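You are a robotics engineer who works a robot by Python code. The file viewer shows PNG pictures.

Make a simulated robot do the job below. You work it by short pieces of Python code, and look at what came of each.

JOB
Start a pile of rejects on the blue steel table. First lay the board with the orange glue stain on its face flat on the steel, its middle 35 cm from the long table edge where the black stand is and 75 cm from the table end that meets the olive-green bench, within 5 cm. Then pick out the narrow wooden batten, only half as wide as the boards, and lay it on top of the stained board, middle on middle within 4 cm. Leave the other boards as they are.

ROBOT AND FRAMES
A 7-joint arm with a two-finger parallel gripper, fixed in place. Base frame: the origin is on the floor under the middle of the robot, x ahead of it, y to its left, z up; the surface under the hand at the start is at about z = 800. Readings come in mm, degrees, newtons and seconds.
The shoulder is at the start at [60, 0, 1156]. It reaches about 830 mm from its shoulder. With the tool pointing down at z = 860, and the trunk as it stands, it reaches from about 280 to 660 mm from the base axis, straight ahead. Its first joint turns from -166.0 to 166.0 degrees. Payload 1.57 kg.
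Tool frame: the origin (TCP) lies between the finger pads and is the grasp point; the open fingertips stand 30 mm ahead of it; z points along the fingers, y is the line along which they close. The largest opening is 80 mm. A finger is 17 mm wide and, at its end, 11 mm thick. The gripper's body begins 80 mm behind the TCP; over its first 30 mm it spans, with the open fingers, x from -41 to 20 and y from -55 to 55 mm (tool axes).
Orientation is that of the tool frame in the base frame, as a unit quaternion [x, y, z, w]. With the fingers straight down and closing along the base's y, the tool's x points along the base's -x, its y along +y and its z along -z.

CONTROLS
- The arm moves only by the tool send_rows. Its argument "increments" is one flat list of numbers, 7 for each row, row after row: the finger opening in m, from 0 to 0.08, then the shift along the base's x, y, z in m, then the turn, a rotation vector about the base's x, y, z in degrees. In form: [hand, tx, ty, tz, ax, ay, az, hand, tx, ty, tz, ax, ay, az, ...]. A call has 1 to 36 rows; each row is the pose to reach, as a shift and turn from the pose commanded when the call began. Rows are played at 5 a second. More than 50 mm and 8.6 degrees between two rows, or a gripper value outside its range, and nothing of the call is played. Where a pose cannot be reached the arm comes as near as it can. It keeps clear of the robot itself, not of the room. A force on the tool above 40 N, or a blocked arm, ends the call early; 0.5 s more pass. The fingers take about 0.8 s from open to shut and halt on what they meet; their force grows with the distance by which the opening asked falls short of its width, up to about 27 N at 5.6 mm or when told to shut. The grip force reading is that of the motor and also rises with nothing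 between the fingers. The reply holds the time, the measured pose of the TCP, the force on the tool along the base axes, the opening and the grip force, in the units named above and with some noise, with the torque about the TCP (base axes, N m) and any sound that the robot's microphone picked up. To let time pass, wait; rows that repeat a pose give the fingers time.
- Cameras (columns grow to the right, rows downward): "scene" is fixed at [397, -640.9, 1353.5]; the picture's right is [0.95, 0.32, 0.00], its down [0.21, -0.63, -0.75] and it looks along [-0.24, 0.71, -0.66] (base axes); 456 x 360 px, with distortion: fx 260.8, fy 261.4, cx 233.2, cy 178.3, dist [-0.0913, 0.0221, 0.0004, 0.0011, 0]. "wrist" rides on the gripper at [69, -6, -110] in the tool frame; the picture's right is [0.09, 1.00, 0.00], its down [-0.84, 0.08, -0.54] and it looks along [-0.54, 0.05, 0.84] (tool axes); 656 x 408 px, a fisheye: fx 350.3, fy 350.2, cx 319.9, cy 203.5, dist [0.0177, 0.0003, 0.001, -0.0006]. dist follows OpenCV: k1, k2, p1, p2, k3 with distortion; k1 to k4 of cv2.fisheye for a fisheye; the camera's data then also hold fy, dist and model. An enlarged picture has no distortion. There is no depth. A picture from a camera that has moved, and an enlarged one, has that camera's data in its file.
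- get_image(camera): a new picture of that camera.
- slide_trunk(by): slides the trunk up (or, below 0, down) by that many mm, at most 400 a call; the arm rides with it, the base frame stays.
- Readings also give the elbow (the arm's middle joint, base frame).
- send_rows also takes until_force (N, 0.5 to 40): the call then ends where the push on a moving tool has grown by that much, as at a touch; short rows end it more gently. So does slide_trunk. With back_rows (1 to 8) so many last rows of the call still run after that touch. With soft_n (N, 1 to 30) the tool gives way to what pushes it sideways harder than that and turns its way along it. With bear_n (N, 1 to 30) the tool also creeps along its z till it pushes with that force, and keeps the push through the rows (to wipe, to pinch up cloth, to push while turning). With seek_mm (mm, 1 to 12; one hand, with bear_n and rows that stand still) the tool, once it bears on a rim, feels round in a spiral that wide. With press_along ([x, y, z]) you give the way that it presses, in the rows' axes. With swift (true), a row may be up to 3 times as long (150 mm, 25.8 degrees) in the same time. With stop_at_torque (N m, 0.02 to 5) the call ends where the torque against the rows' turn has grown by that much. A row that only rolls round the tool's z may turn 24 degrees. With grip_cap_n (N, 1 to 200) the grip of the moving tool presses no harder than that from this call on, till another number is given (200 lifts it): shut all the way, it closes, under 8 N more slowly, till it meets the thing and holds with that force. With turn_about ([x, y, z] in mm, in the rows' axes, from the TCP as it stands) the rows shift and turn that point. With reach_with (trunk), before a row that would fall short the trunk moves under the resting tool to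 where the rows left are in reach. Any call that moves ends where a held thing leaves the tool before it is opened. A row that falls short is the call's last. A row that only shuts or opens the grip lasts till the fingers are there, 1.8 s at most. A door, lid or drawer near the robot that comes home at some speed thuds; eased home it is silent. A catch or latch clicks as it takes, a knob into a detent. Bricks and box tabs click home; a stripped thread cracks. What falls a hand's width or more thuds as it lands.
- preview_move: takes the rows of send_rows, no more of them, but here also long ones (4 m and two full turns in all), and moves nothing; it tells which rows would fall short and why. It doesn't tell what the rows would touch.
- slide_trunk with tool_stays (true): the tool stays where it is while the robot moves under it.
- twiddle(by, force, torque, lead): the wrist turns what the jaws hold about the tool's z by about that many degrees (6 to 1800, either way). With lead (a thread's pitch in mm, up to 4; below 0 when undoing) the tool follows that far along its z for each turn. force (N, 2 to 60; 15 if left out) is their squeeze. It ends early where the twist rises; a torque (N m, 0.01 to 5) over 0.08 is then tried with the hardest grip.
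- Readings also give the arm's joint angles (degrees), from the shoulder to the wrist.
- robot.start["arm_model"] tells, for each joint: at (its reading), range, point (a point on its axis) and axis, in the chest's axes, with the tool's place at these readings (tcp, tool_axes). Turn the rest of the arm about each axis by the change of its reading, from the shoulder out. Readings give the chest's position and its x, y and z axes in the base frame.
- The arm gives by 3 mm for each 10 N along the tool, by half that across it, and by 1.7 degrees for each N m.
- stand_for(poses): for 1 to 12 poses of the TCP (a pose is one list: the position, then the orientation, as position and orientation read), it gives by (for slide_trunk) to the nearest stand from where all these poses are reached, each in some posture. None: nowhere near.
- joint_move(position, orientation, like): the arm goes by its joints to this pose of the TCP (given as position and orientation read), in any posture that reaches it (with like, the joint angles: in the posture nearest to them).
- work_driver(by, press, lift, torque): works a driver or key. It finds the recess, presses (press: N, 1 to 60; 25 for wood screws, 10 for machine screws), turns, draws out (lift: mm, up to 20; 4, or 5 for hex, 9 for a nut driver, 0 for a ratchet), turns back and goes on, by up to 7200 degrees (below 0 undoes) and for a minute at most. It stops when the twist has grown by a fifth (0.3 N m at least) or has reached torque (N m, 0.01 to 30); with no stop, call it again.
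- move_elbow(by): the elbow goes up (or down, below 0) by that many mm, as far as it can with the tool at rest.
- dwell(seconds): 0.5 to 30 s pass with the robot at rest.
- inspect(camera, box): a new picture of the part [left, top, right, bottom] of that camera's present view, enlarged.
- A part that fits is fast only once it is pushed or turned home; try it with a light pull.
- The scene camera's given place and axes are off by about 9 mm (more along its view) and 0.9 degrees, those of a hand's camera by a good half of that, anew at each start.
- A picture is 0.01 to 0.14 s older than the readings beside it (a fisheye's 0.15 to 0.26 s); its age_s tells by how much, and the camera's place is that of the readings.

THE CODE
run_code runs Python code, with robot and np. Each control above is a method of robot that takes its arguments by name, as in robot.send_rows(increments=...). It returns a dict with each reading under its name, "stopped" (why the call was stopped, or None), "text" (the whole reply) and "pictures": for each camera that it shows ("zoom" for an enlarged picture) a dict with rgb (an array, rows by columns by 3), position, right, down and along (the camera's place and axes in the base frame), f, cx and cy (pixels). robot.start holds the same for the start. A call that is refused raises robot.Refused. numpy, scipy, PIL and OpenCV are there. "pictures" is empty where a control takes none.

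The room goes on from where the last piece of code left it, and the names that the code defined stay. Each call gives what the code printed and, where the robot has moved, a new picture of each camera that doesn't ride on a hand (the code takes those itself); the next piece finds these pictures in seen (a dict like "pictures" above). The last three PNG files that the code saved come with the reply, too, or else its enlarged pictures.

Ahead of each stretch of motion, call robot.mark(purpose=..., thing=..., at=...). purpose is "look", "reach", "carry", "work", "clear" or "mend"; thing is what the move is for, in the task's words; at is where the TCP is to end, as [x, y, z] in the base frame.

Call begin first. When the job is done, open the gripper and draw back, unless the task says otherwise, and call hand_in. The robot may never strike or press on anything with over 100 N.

Request:
begin()

```text
The code runs in /workdir/runs/start0.
time: 0.0
position: [483.0, 112.3, 1057.1]
orientation: [0.0, 1.0, 0.0, 0.0]
contact_force: [-0.2, 0.0, -0.7]
moment: [-0.01, 0.04, 0.01]
finger_gap: 80.1
grip_force: 0.1
joint angles: [28.4, 87.5, -64.9, 93.6, 88.9, -115.2, 64.3]
elbow: [338.6, -119.5, 1152.7]
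trunk travel left (down, up): [-531.0, 459.0]
chest position: [0.7, -0.2, 1156.6]
chest axes: [[1.0, 0.0, 0.0], [0.0, 1.0, 0.0], [0.0, 0.0, 1.0]]
at 0 s; pictures: scene
```

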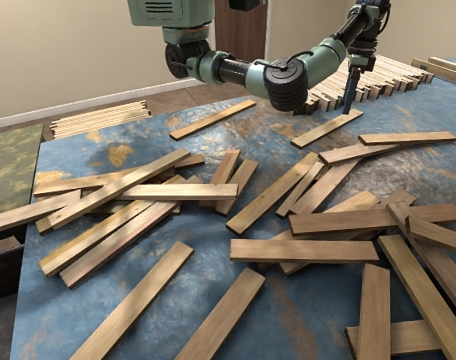

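```python
from PIL import Image
import cv2
print(robot.start.keys())
print(robot.start['text'])
print(robot.start['arm_model'])
r=robot.get_image(camera='scene')
S0=r['pictures']['scene']
print({k:v for k,v in S0.items() if k!='rgb'})
Image.fromarray(S0['rgb']).resize((1368,1080),Image.BICUBIC).save('s0.png')
r=robot.get_image(camera='wrist')
W0=r['pictures']['wrist']
print({k:v for k,v in W0.items() if k!='rgb'})
Image.fromarray(W0['rgb']).resize((1312,816),Image.BICUBIC).save('w0.png')
```

```text
dict_keys(['stopped', 'text', 'time', 'position', 'orientation', 'contact_force', 'moment', 'finger_gap', 'grip_force', 'joint angles', 'elbow', 'trunk travel left (down, up)', 'chest position', 'chest axes', 'pictures', 'arm_model'])
time: 0.0
position: [483.0, 112.3, 1057.1]
orientation: [0.0, 1.0, 0.0, 0.0]
contact_force: [-0.2, 0.0, -0.7]
moment: [-0.01, 0.04, 0.01]
finger_gap: 80.1
grip_force: 0.1
joint angles: [28.4, 87.5, -64.9, 93.6, 88.9, -115.2, 64.3]
elbow: [338.6, -119.5, 1152.7]
trunk travel left (down, up): [-531.0, 459.0]
chest position: [0.7, -0.2, 1156.6]
chest axes: [[1.0, 0.0, 0.0], [0.0, 1.0, 0.0], [0.0, 0.0, 1.0]]
{'at': [28.43, 87.47, -64.93, 93.57, 88.87, -115.17, 64.32], 'range': [[-164.0, 164.0], [-66.0, 124.0], [-147.0, 147.0], [2.0, 147.0], [-164.0, 164.0], [-115.0, 115.0], [-172.0, 172.0]], 'point': [[60.0, 0.0, 90.0], [60.0, 0.0, 0.0], [139.1, -42.8, -4.0], [337.1, -118.9, -0.5], [402.1, -53.4, 39.8], [482.1, 113.0, 126.6], [482.1, 113.0, 56.6]], 'axis': [[0.0, 0.0, -1.0], [-0.4761, -0.8794, 0.0], [0.8785, -0.4757, -0.0442], [-0.1665, -0.3916, 0.9049], [0.3922, 0.8157, 0.4252], [0.9012, -0.4333, 0.0001], [0.0, -0.0001, -1.0]], 'slides': [False, False, False, False, False, False, False], 'tcp': [482.1, 112.9, -98.4], 'tool_axes': [[-1.0, 0.0, 0.0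], [0.0, 1.0, -0.0001], [0.0, -0.0001, -1.0]]}
{'position': array([ 397. , -640.9, 1353.5]), 'right': array([0.9483, 0.3173, 0.    ]), 'down': array([ 0.2097, -0.6268, -0.7505]), 'along': array([-0.2381,  0.7117, -0.6609]), 'f': 260.8, 'cx': 233.2, 'cy': 178.3, 'fy': 261.4, 'dist': array([-0.0913,  0.0221,  0.0004,  0.0011,  0.    ]), 'model': 'radial', 'age_s': 0.056}
{'position': array([ 412.8,  106.5, 1167.6]), 'right': array([-0.09  ,  0.996 ,  0.0011]), 'down': array([0.8369, 0.0749, 0.5421]), 'along': array([ 0.5398,  0.0497, -0.8403]), 'f': 350.3, 'cx': 319.9, 'cy': 203.5, 'fy': 350.2, 'dist': array([ 0.0177,  0.0003,  0.001 , -0.0006]), 'model': 'fisheye', 'age_s': 0.248}
at 0 s; pictures: s0.png, w0.png
```

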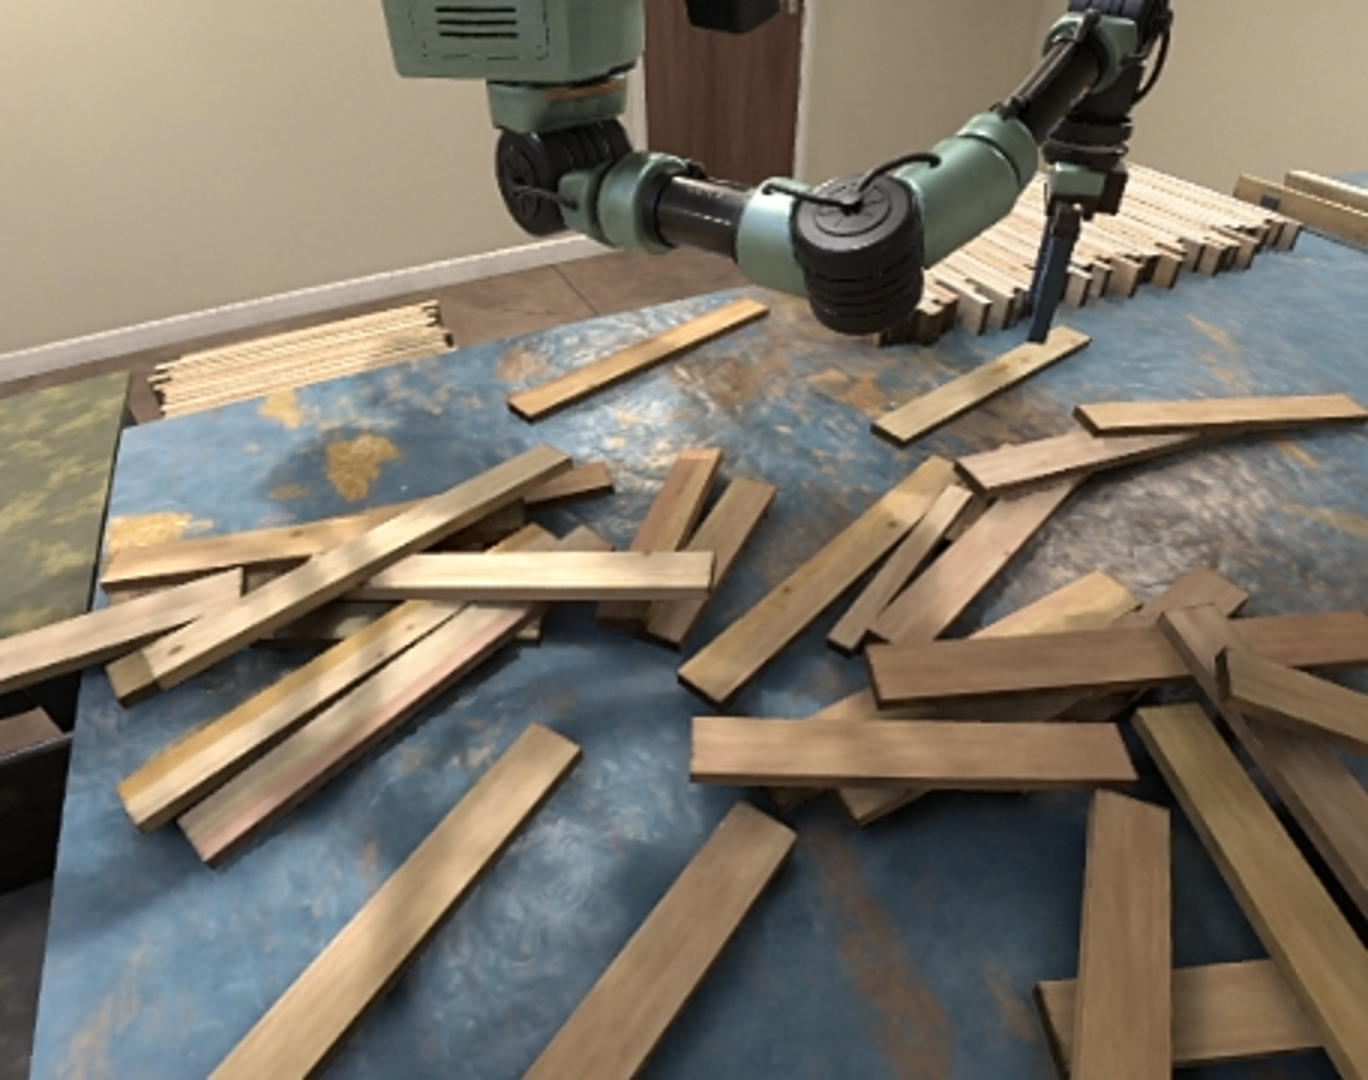

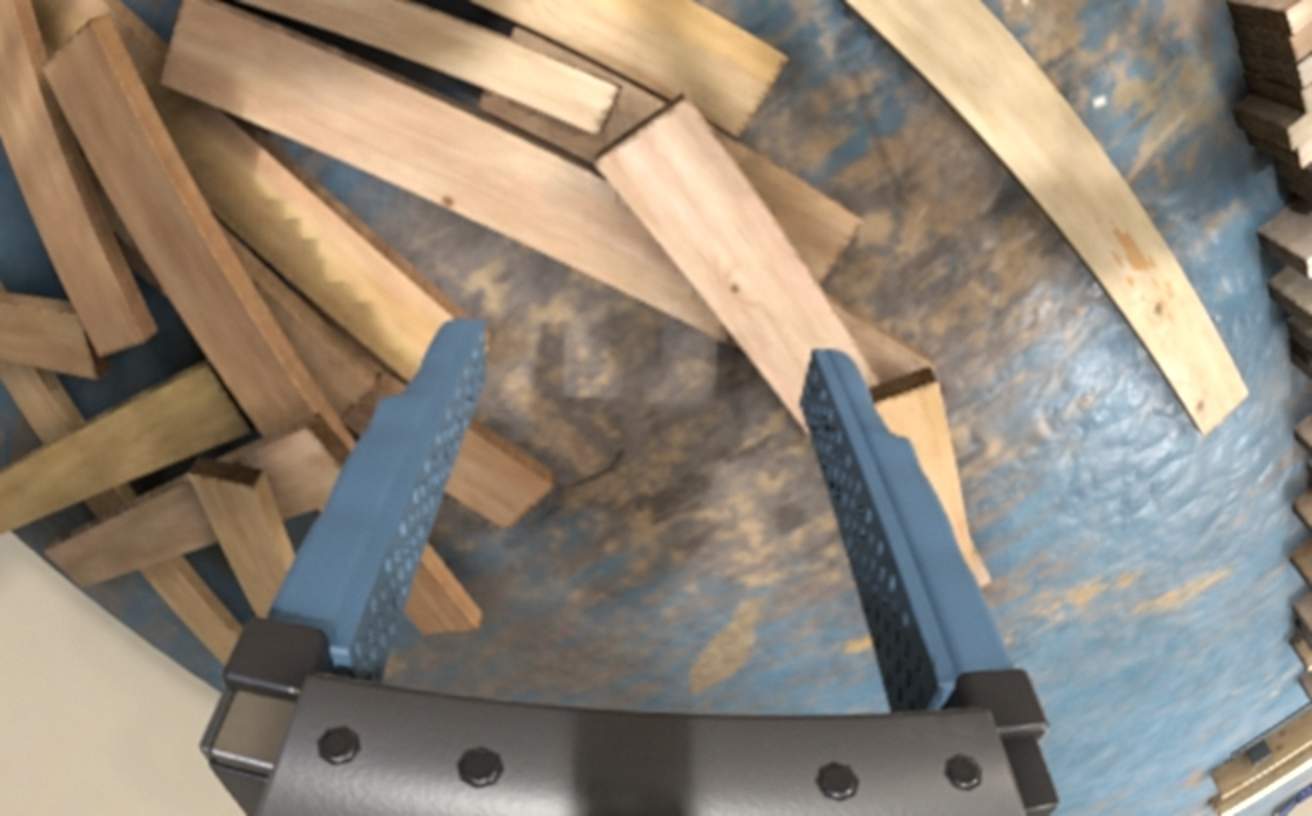

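```python
def proj(P,pts):
    pts=np.asarray(pts,float); d=pts-P['position']
    x=d@P['right']; y=d@P['down']; z=d@P['along']
    m=P.get('model')
    fy=P.get('fy',P['f'])
    if m=='fisheye':
        r=np.hypot(x,y); th=np.arctan2(r,z); k=P['dist']
        td=th*(1+k[0]*th**2+k[1]*th**4+k[2]*th**6+k[3]*th**8)
        s=td/np.maximum(r,1e-9); u=x*s; v=y*s
    else:
        z=np.where(z>1,z,np.nan)
        u=x/z; v=y/z
        if m=='radial':
            k1,k2,p1,p2,k3=P['dist']; r2=u*u+v*v
            s=1+k1*r2+k2*r2**2+k3*r2**3
            u,v=u*s+2*p1*u*v+p2*(r2+2*u*u), v*s+p1*(r2+2*v*v)+2*p2*u*v
    return np.stack([u*P['f']+P['cx'],v*fy+P['cy']],-1)
def ray(P,u,v):
    fy=P.get('fy',P['f']); m=P.get('model')
    a=(u-P['cx'])/P['f']; b=(v-P['cy'])/fy
    if m=='fisheye':
        td=np.hypot(a,b); th=td; k=P['dist']
        for i in range(20): th=td/(1+k[0]*th**2+k[1]*th**4+k[2]*th**6+k[3]*th**8)
        d=np.array([a/max(td,1e-9)*np.sin(th),b/max(td,1e-9)*np.sin(th),np.cos(th)])
    elif m=='radial':
        q=cv2.undistortPointsIter(np.array([[[a,b]]],float),np.eye(3),np.array(P['dist']),None,None,(3,100,1e-9))[0,0]
        d=np.array([q[0],q[1],1])
    else: d=np.array([a,b,1])
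    w=d[0]*P['right']+d[1]*P['down']+d[2]*P['along']
    return w/np.linalg.norm(w)
def hit(P,u,v,z):
    w=ray(P,u,v); return P['position']+w*(z-P['position'][2])/w[2]
def ortho(P,x0,x1,y0,y1,z,s=1.0,grid=100):
    # image: right=+x, up=+y
    xs=np.arange(x0,x1,s); ys=np.arange(y1,y0,-s)
    X,Y=np.meshgrid(xs,ys); uv=proj(P,np.stack([X,Y,np.full_like(X,z,dtype=float)],-1))
    uv=np.nan_to_num(uv,nan=-10).astype(np.float32)
    im=cv2.remap(P['rgb'],uv[...,0],uv[...,1],cv2.INTER_CUBIC)
    if grid:
        o=im.copy()
        for x in range(int(np.ceil(x0/grid)*grid),int(x1),grid):
            c=int((x-x0)/s); cv2.line(o,(c,0),(c,im.shape[0]),(255,255,255),1)
        for y in range(int(np.ceil(y0/grid)*grid),int(y1),grid):
            c=int((y1-y)/s); cv2.line(o,(0,c),(im.shape[1],c),(255,255,255),1)
        im=cv2.addWeighted(im,.7,o,.3,0)
        for x in range(int(np.ceil(x0/grid)*grid),int(x1),grid):
            cv2.putText(im,str(x),(int((x-x0)/s)+2,12),0,.4,(255,255,0),1)
        for y in range(int(np.ceil(y0/grid)*grid),int(y1),grid):
            cv2.putText(im,str(y),(2,int((y1-y)/s)-2),0,.4,(255,255,0),1)
    return im
Image.fromarray(ortho(S0,-1000,1400,-900,1300,800,s=2)).save('o0.png')
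Image.fromarray(ortho(W0,200,1400,-700,900,800,s=1.4)).save('o1.png')
```

```text
at 0 s; pictures: o0.png, o1.png
```

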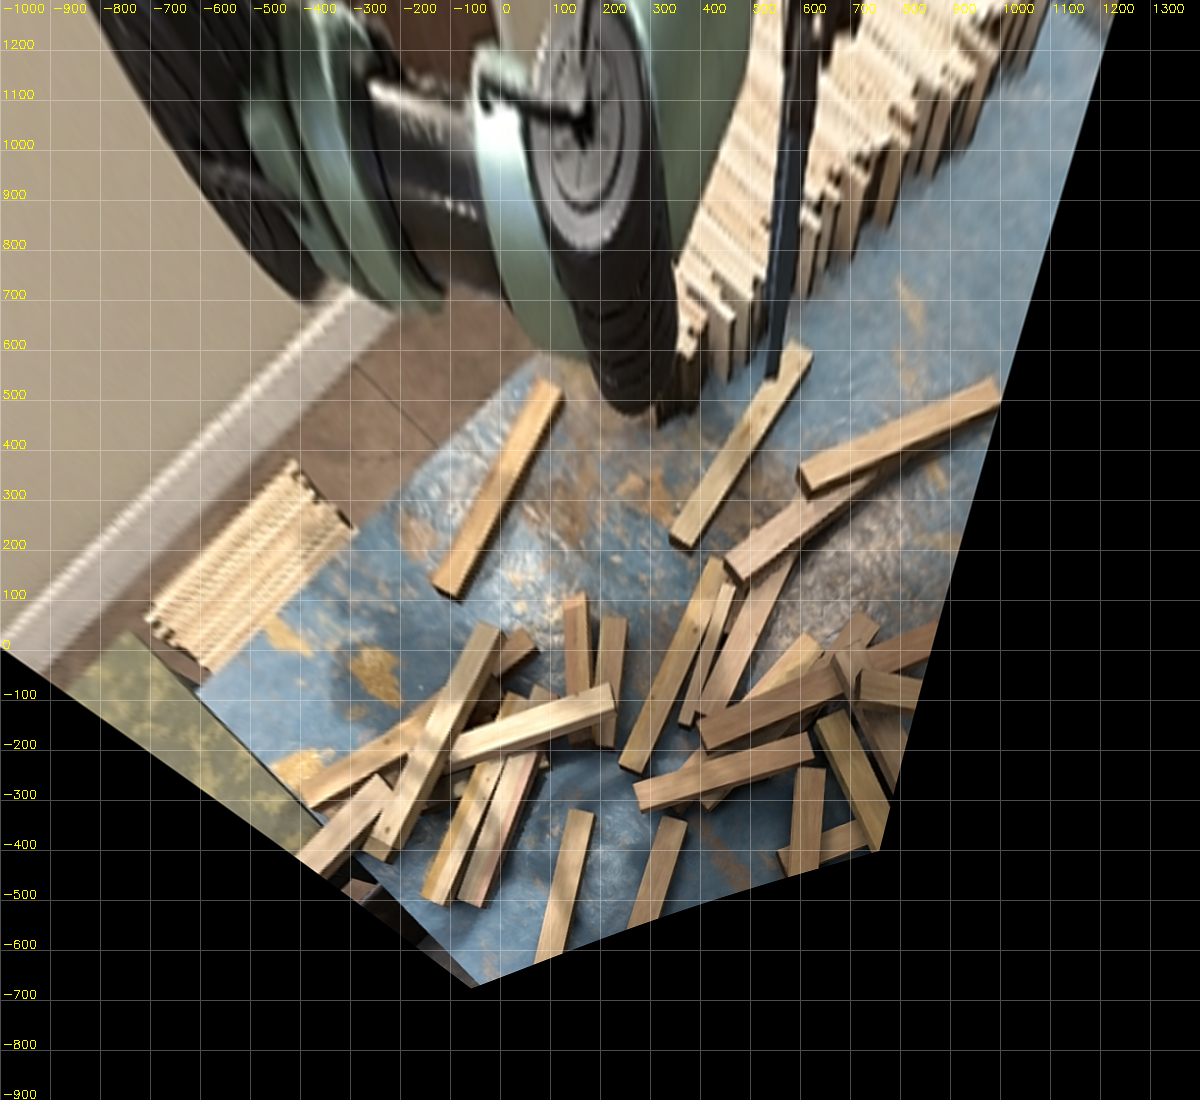

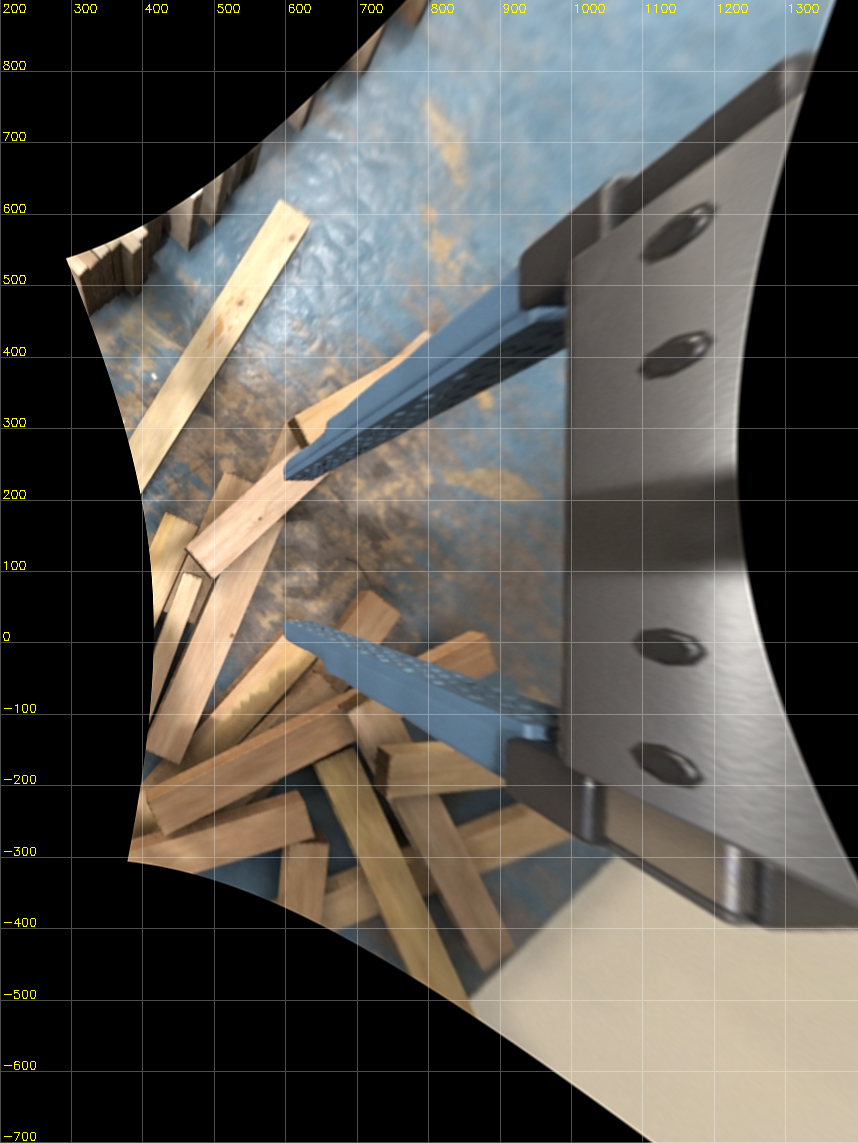

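```python
Z={}
for n,b in dict(a=[150,0,330,135],b=[320,20,456,130],c=[0,100,160,360]).items():
    Z[n]=robot.inspect(camera='scene',box=b)['pictures']['zoom']
    print(Z[n]['rgb'].shape,{k:v for k,v in Z[n].items() if k!='rgb'})
    Image.fromarray(Z[n]['rgb']).save(f'z{n}.png')
```

```text
(360, 456, 3) {'position': array([ 397. , -640.9, 1353.5]), 'right': array([0.9483, 0.3173, 0.    ]), 'down': array([ 0.2097, -0.6268, -0.7505]), 'along': array([-0.2381,  0.7117, -0.6609]), 'f': 627.2, 'cx': 211.0, 'cy': 457.3, 'age_s': 0.056}
(360, 456, 3) {'position': array([ 397. , -640.9, 1353.5]), 'right': array([0.9483, 0.3173, 0.    ]), 'down': array([ 0.2097, -0.6268, -0.7505]), 'along': array([-0.2381,  0.7117, -0.6609]), 'f': 763.0, 'cx': -254.2, 'cy': 502.4, 'age_s': 0.056}
(360, 456, 3) {'position': array([ 397. , -640.9, 1353.5]), 'right': array([0.9483, 0.3173, 0.    ]), 'down': array([ 0.2097, -0.6268, -0.7505]), 'along': array([-0.2381,  0.7117, -0.6609]), 'f': 330.9, 'cx': 326.3, 'cy': 107.0, 'age_s': 0.056}
at 0 s; pictures: za.png, zb.png, zc.png
```

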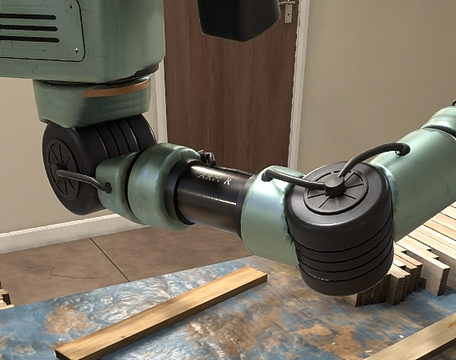

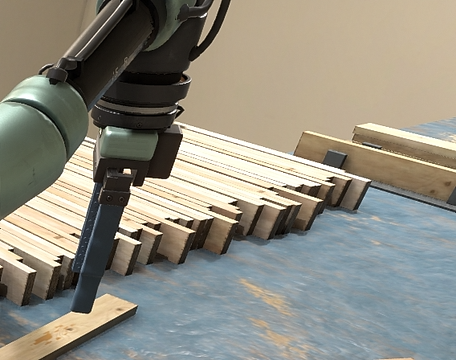

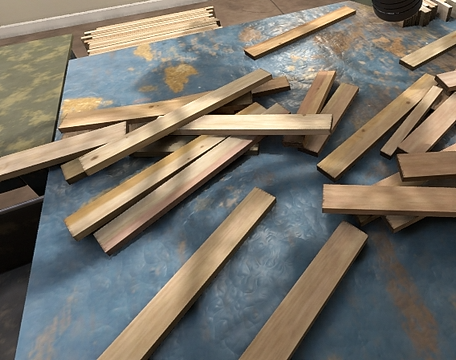

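```python
def zooms(cam,boxes,name,cols=2,sc=1.5):
    out=[robot.inspect(camera=cam,box=b)['pictures']['zoom'] for b in boxes]
    ims=[cv2.resize(o['rgb'],None,fx=sc,fy=sc,interpolation=cv2.INTER_CUBIC) for o in out]
    while len(ims)%cols: ims.append(ims[0]*0)
    Image.fromarray(np.vstack([np.hstack(ims[i:i+cols]) for i in range(0,len(ims),cols)])).save(name)
    return out
ZS=zooms('scene',[[285,95,370,162],[262,150,352,222],[160,85,265,150],[0,200,80,320]],'zs.png')
ZW=zooms('wrist',[[480,70,656,220],[100,0,400,150],[560,320,656,408],[0,220,160,408]],'zw.png',sc=1)
```

```text
at 0 s; pictures: zs.png, zw.png
```

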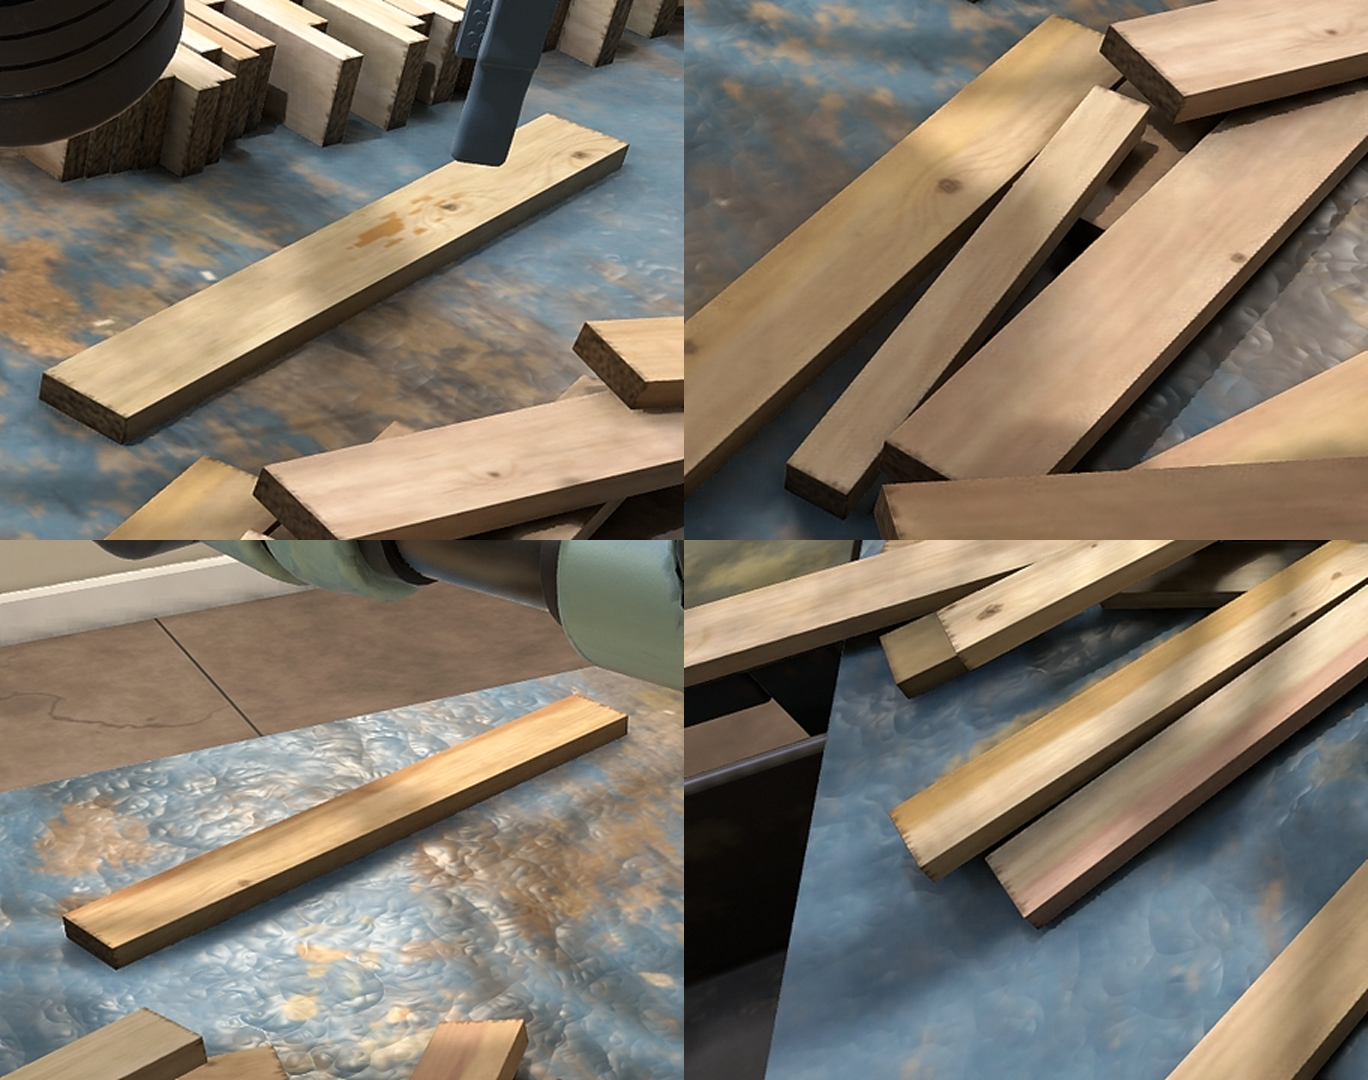

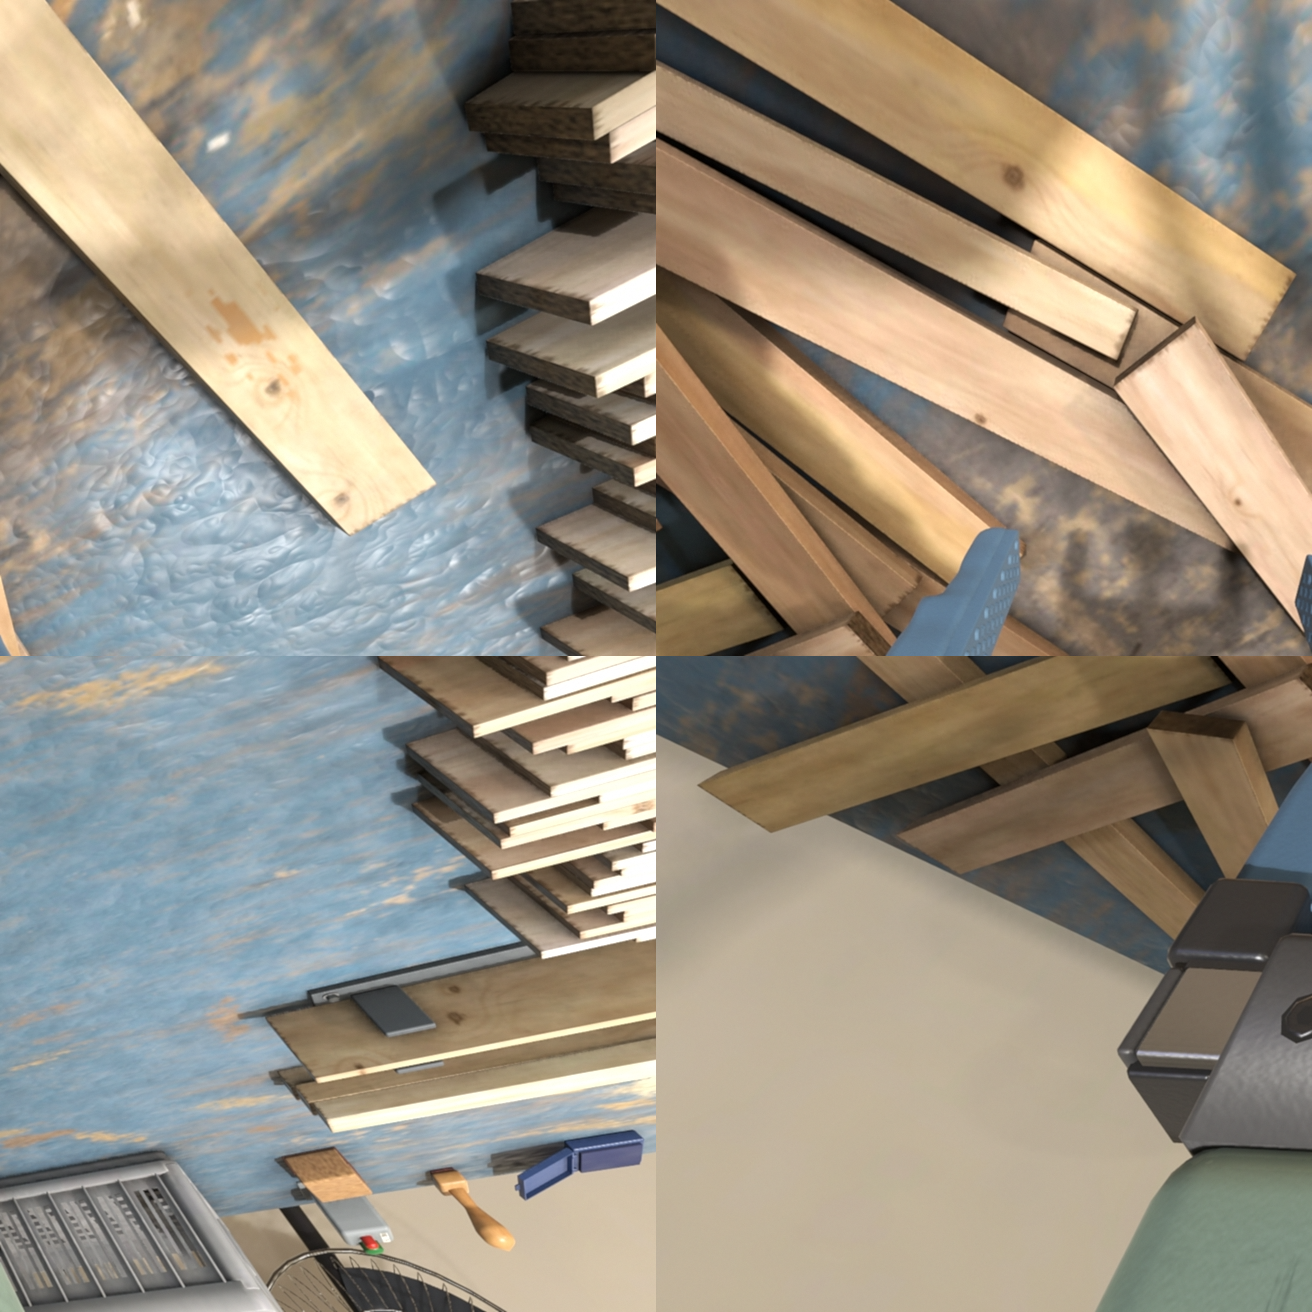

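```python
import pickle
def hires(cam,k=4,region=None,tile=None):
    P=robot.get_image(camera=cam)['pictures'][cam]
    H,Wd=P['rgb'].shape[:2]
    Q=dict(P); Q['f']=P['f']*k; Q['fy']=P['fy']*k; Q['cx']=(P['cx']+.5)*k-.5; Q['cy']=(P['cy']+.5)*k-.5
    im=cv2.resize(P['rgb'],None,fx=k,fy=k,interpolation=cv2.INTER_CUBIC)
    U,V=np.meshgrid(np.arange(Wd*k),np.arange(H*k))
    a=(U-Q['cx'])/Q['f']; b=(V-Q['cy'])/Q['fy']
    if P['model']=='fisheye':
        td=np.hypot(a,b)+1e-12; th=td.copy(); kk=P['dist']
        for i in range(6): th=td/(1+kk[0]*th**2+kk[1]*th**4+kk[2]*th**6+kk[3]*th**8)
        D=np.stack([a/td*np.sin(th),b/td*np.sin(th),np.cos(th)],-1)
    else:
        q=cv2.undistortPointsIter(np.stack([a,b],-1).reshape(-1,1,2),np.eye(3),np.array(P['dist']),None,None,(3,20,1e-7)).reshape(H*k,Wd*k,2)
        D=np.concatenate([q,np.ones_like(q[...,:1])],-1)
    Dw=D@np.stack([P['right'],P['down'],P['along']])
    l,t,r_,b_=region or (0,0,Wd,H)
    tw,thh=tile or ((114,90) if cam=='scene' else (136,136))
    for y in range(t,b_,thh):
        for x in range(l,r_,tw):
            x2=min(x+tw,Wd); y2=min(y+thh,H); x1=x2-tw; y1=y2-thh
            z=robot.inspect(camera=cam,box=[max(x1-4,0),max(y1-4,0),min(x2+4,Wd),min(y2+4,H)])['pictures']['zoom']
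            sl=(slice(y1*k,y2*k),slice(x1*k,x2*k))
            uv=np.nan_to_num(proj(z,z['position']+Dw[sl]*1000),nan=-10).astype(np.float32)
            w=cv2.remap(z['rgb'],uv[...,0],uv[...,1],cv2.INTER_CUBIC)
            ok=(uv[...,0]>1)&(uv[...,1]>1)&(uv[...,0]<z['rgb'].shape[1]-2)&(uv[...,1]<z['rgb'].shape[0]-2)
            im[sl][ok]=w[ok]
    Q['rgb']=im
    return Q
HS0=hires('scene'); HW0=hires('wrist')
Image.fromarray(HS0['rgb']).save('hs0.png')
Image.fromarray(np.hstack([ortho(HS0,250,900,-300,750,815,s=.9),ortho(HW0,250,900,-300,750,815,s=.9)])).save('o2.png')
```

```text
at 0 s; pictures: hs0.png, o2.png
```

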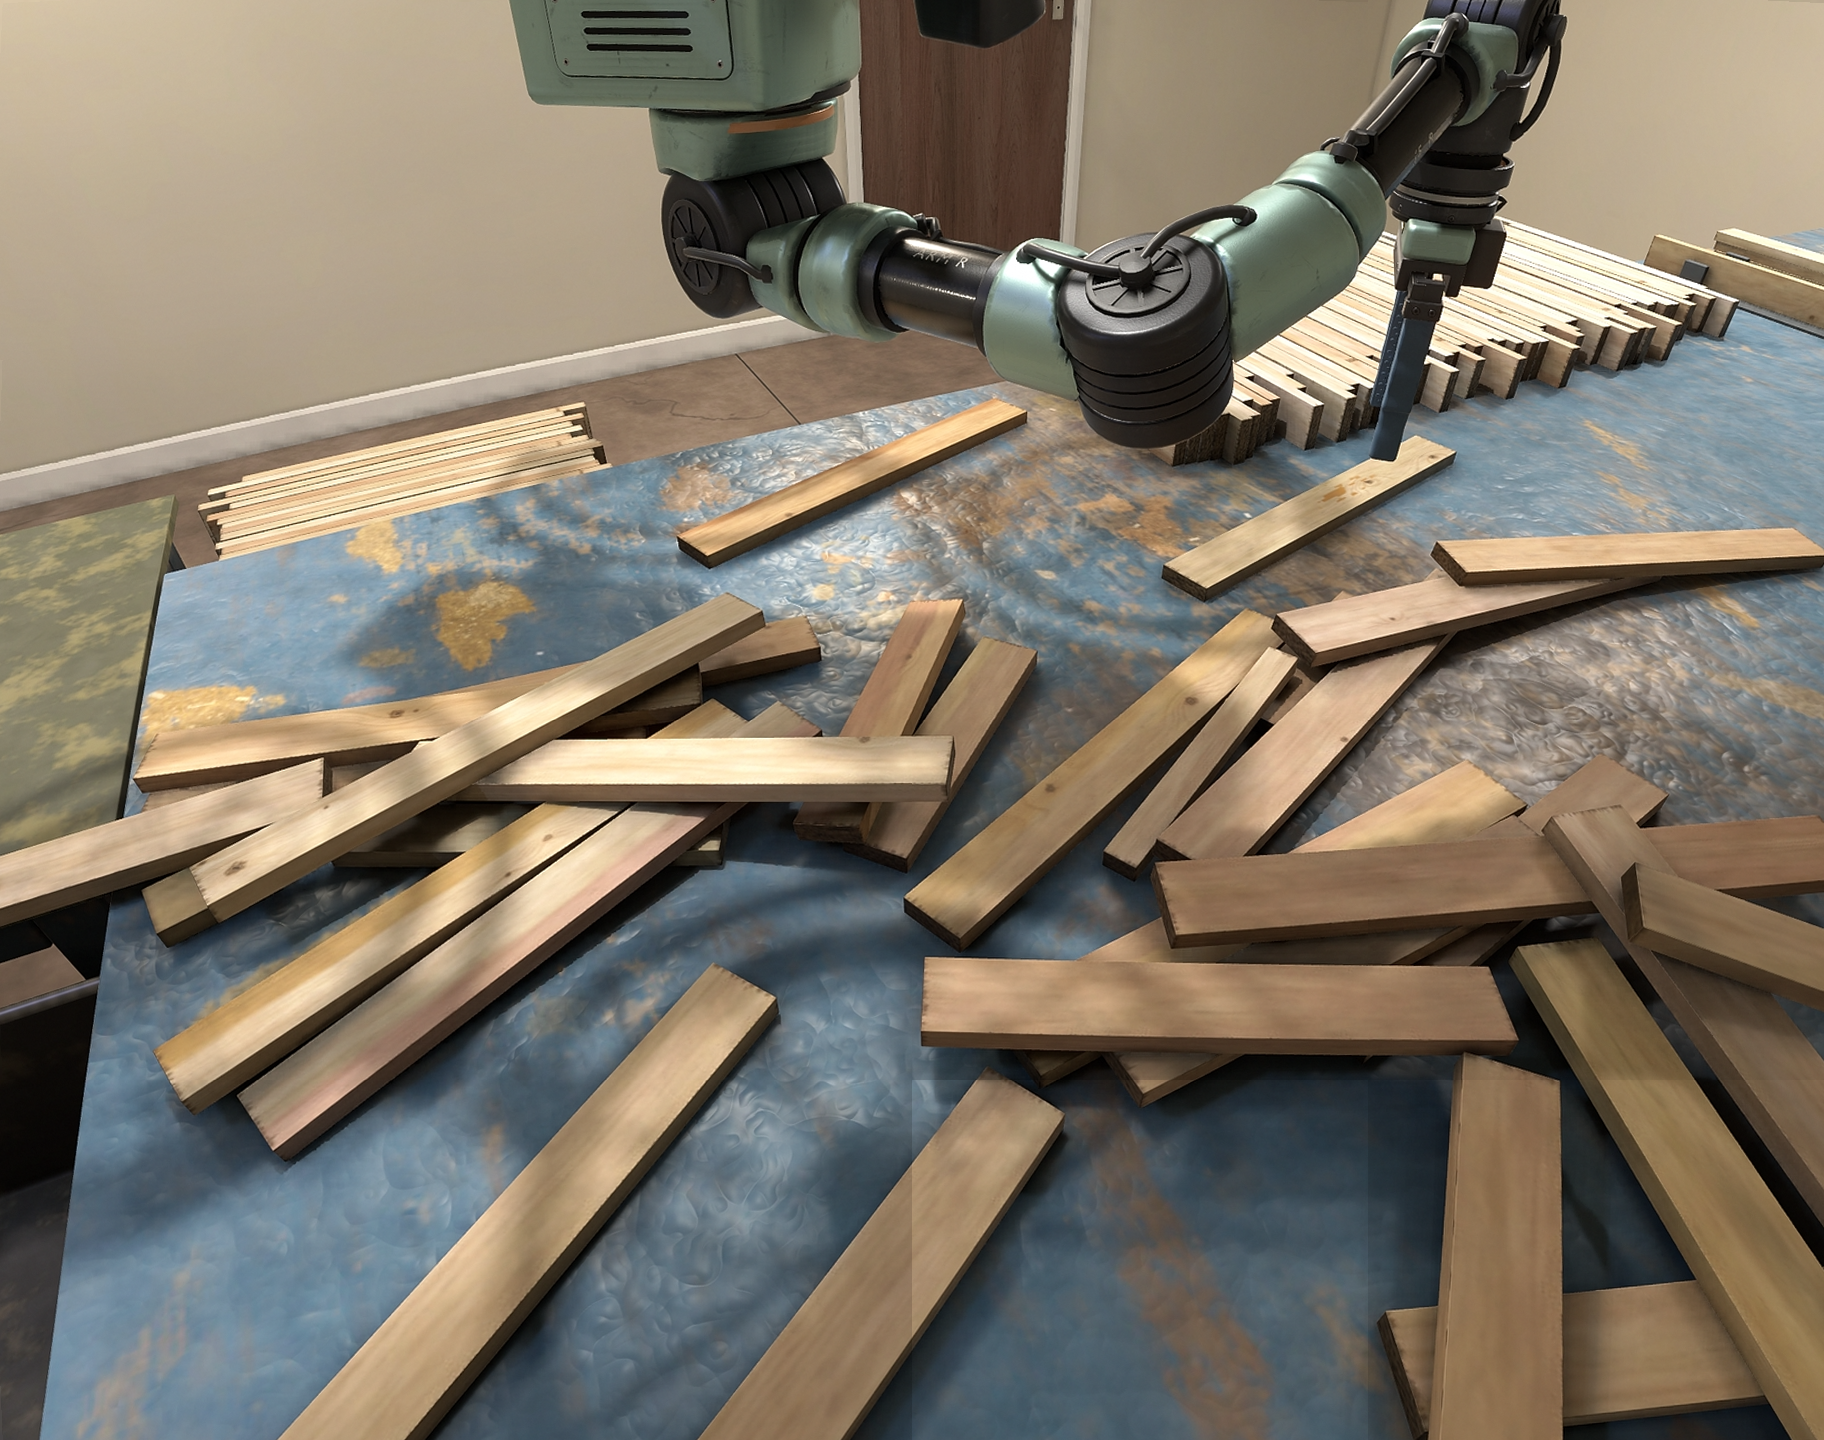

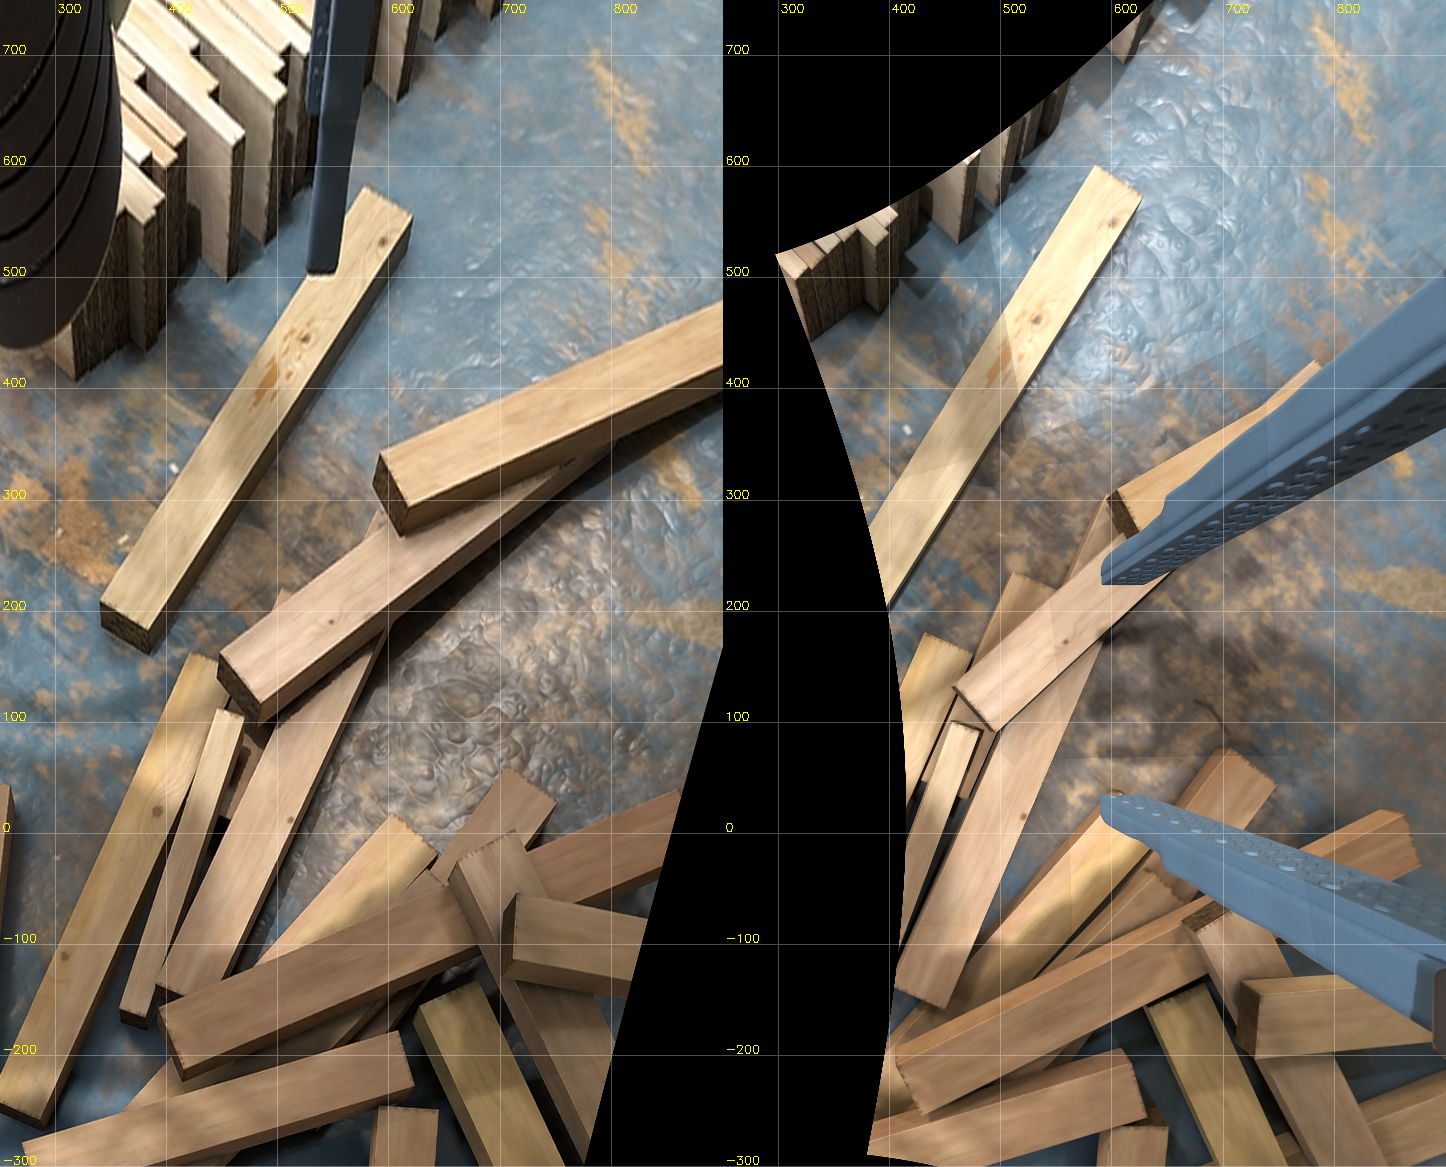

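```python
def crop(P,u,v,r=40,k=8):
    im=P['rgb']; M=np.array([[1/k,0,u-r],[0,1/k,v-r]],float)
    o=cv2.warpAffine(im,M,(2*r*k,2*r*k),flags=cv2.INTER_CUBIC|cv2.WARP_INVERSE_MAP)
    return o
for p in [(166,574),(400,516),(608,467),(800,424),(1000,383)]: print(p,hit(HS0,*p,800).round())
for p in [(166,574),(140,730),(107,930),(75,1170),(42,1430)]: print(p,hit(HS0,*p,800).round())
Image.fromarray(ortho(HS0,-700,700,-400,700,800,s=1.1)).save('o3.png')
Image.fromarray(HW0['rgb']).resize((1968,1224),Image.LANCZOS).save('hw0.png')
```

```text
(166, 574) [-605.  -87.  800.]
(400, 516) [-442.   77.  800.]
(608, 467) [-283.  237.  800.]
(800, 424) [-120.  399.  800.]
(1000, 383) [ 74. 587. 800.]
(166, 574) [-605.  -87.  800.]
(140, 730) [-424. -273.  800.]
(107, 930) [-269. -435.  800.]
(75, 1170) [-140. -566.  800.]
(42, 1430) [ -43. -666.  800.]
at 0 s; pictures: o3.png, hw0.png
```

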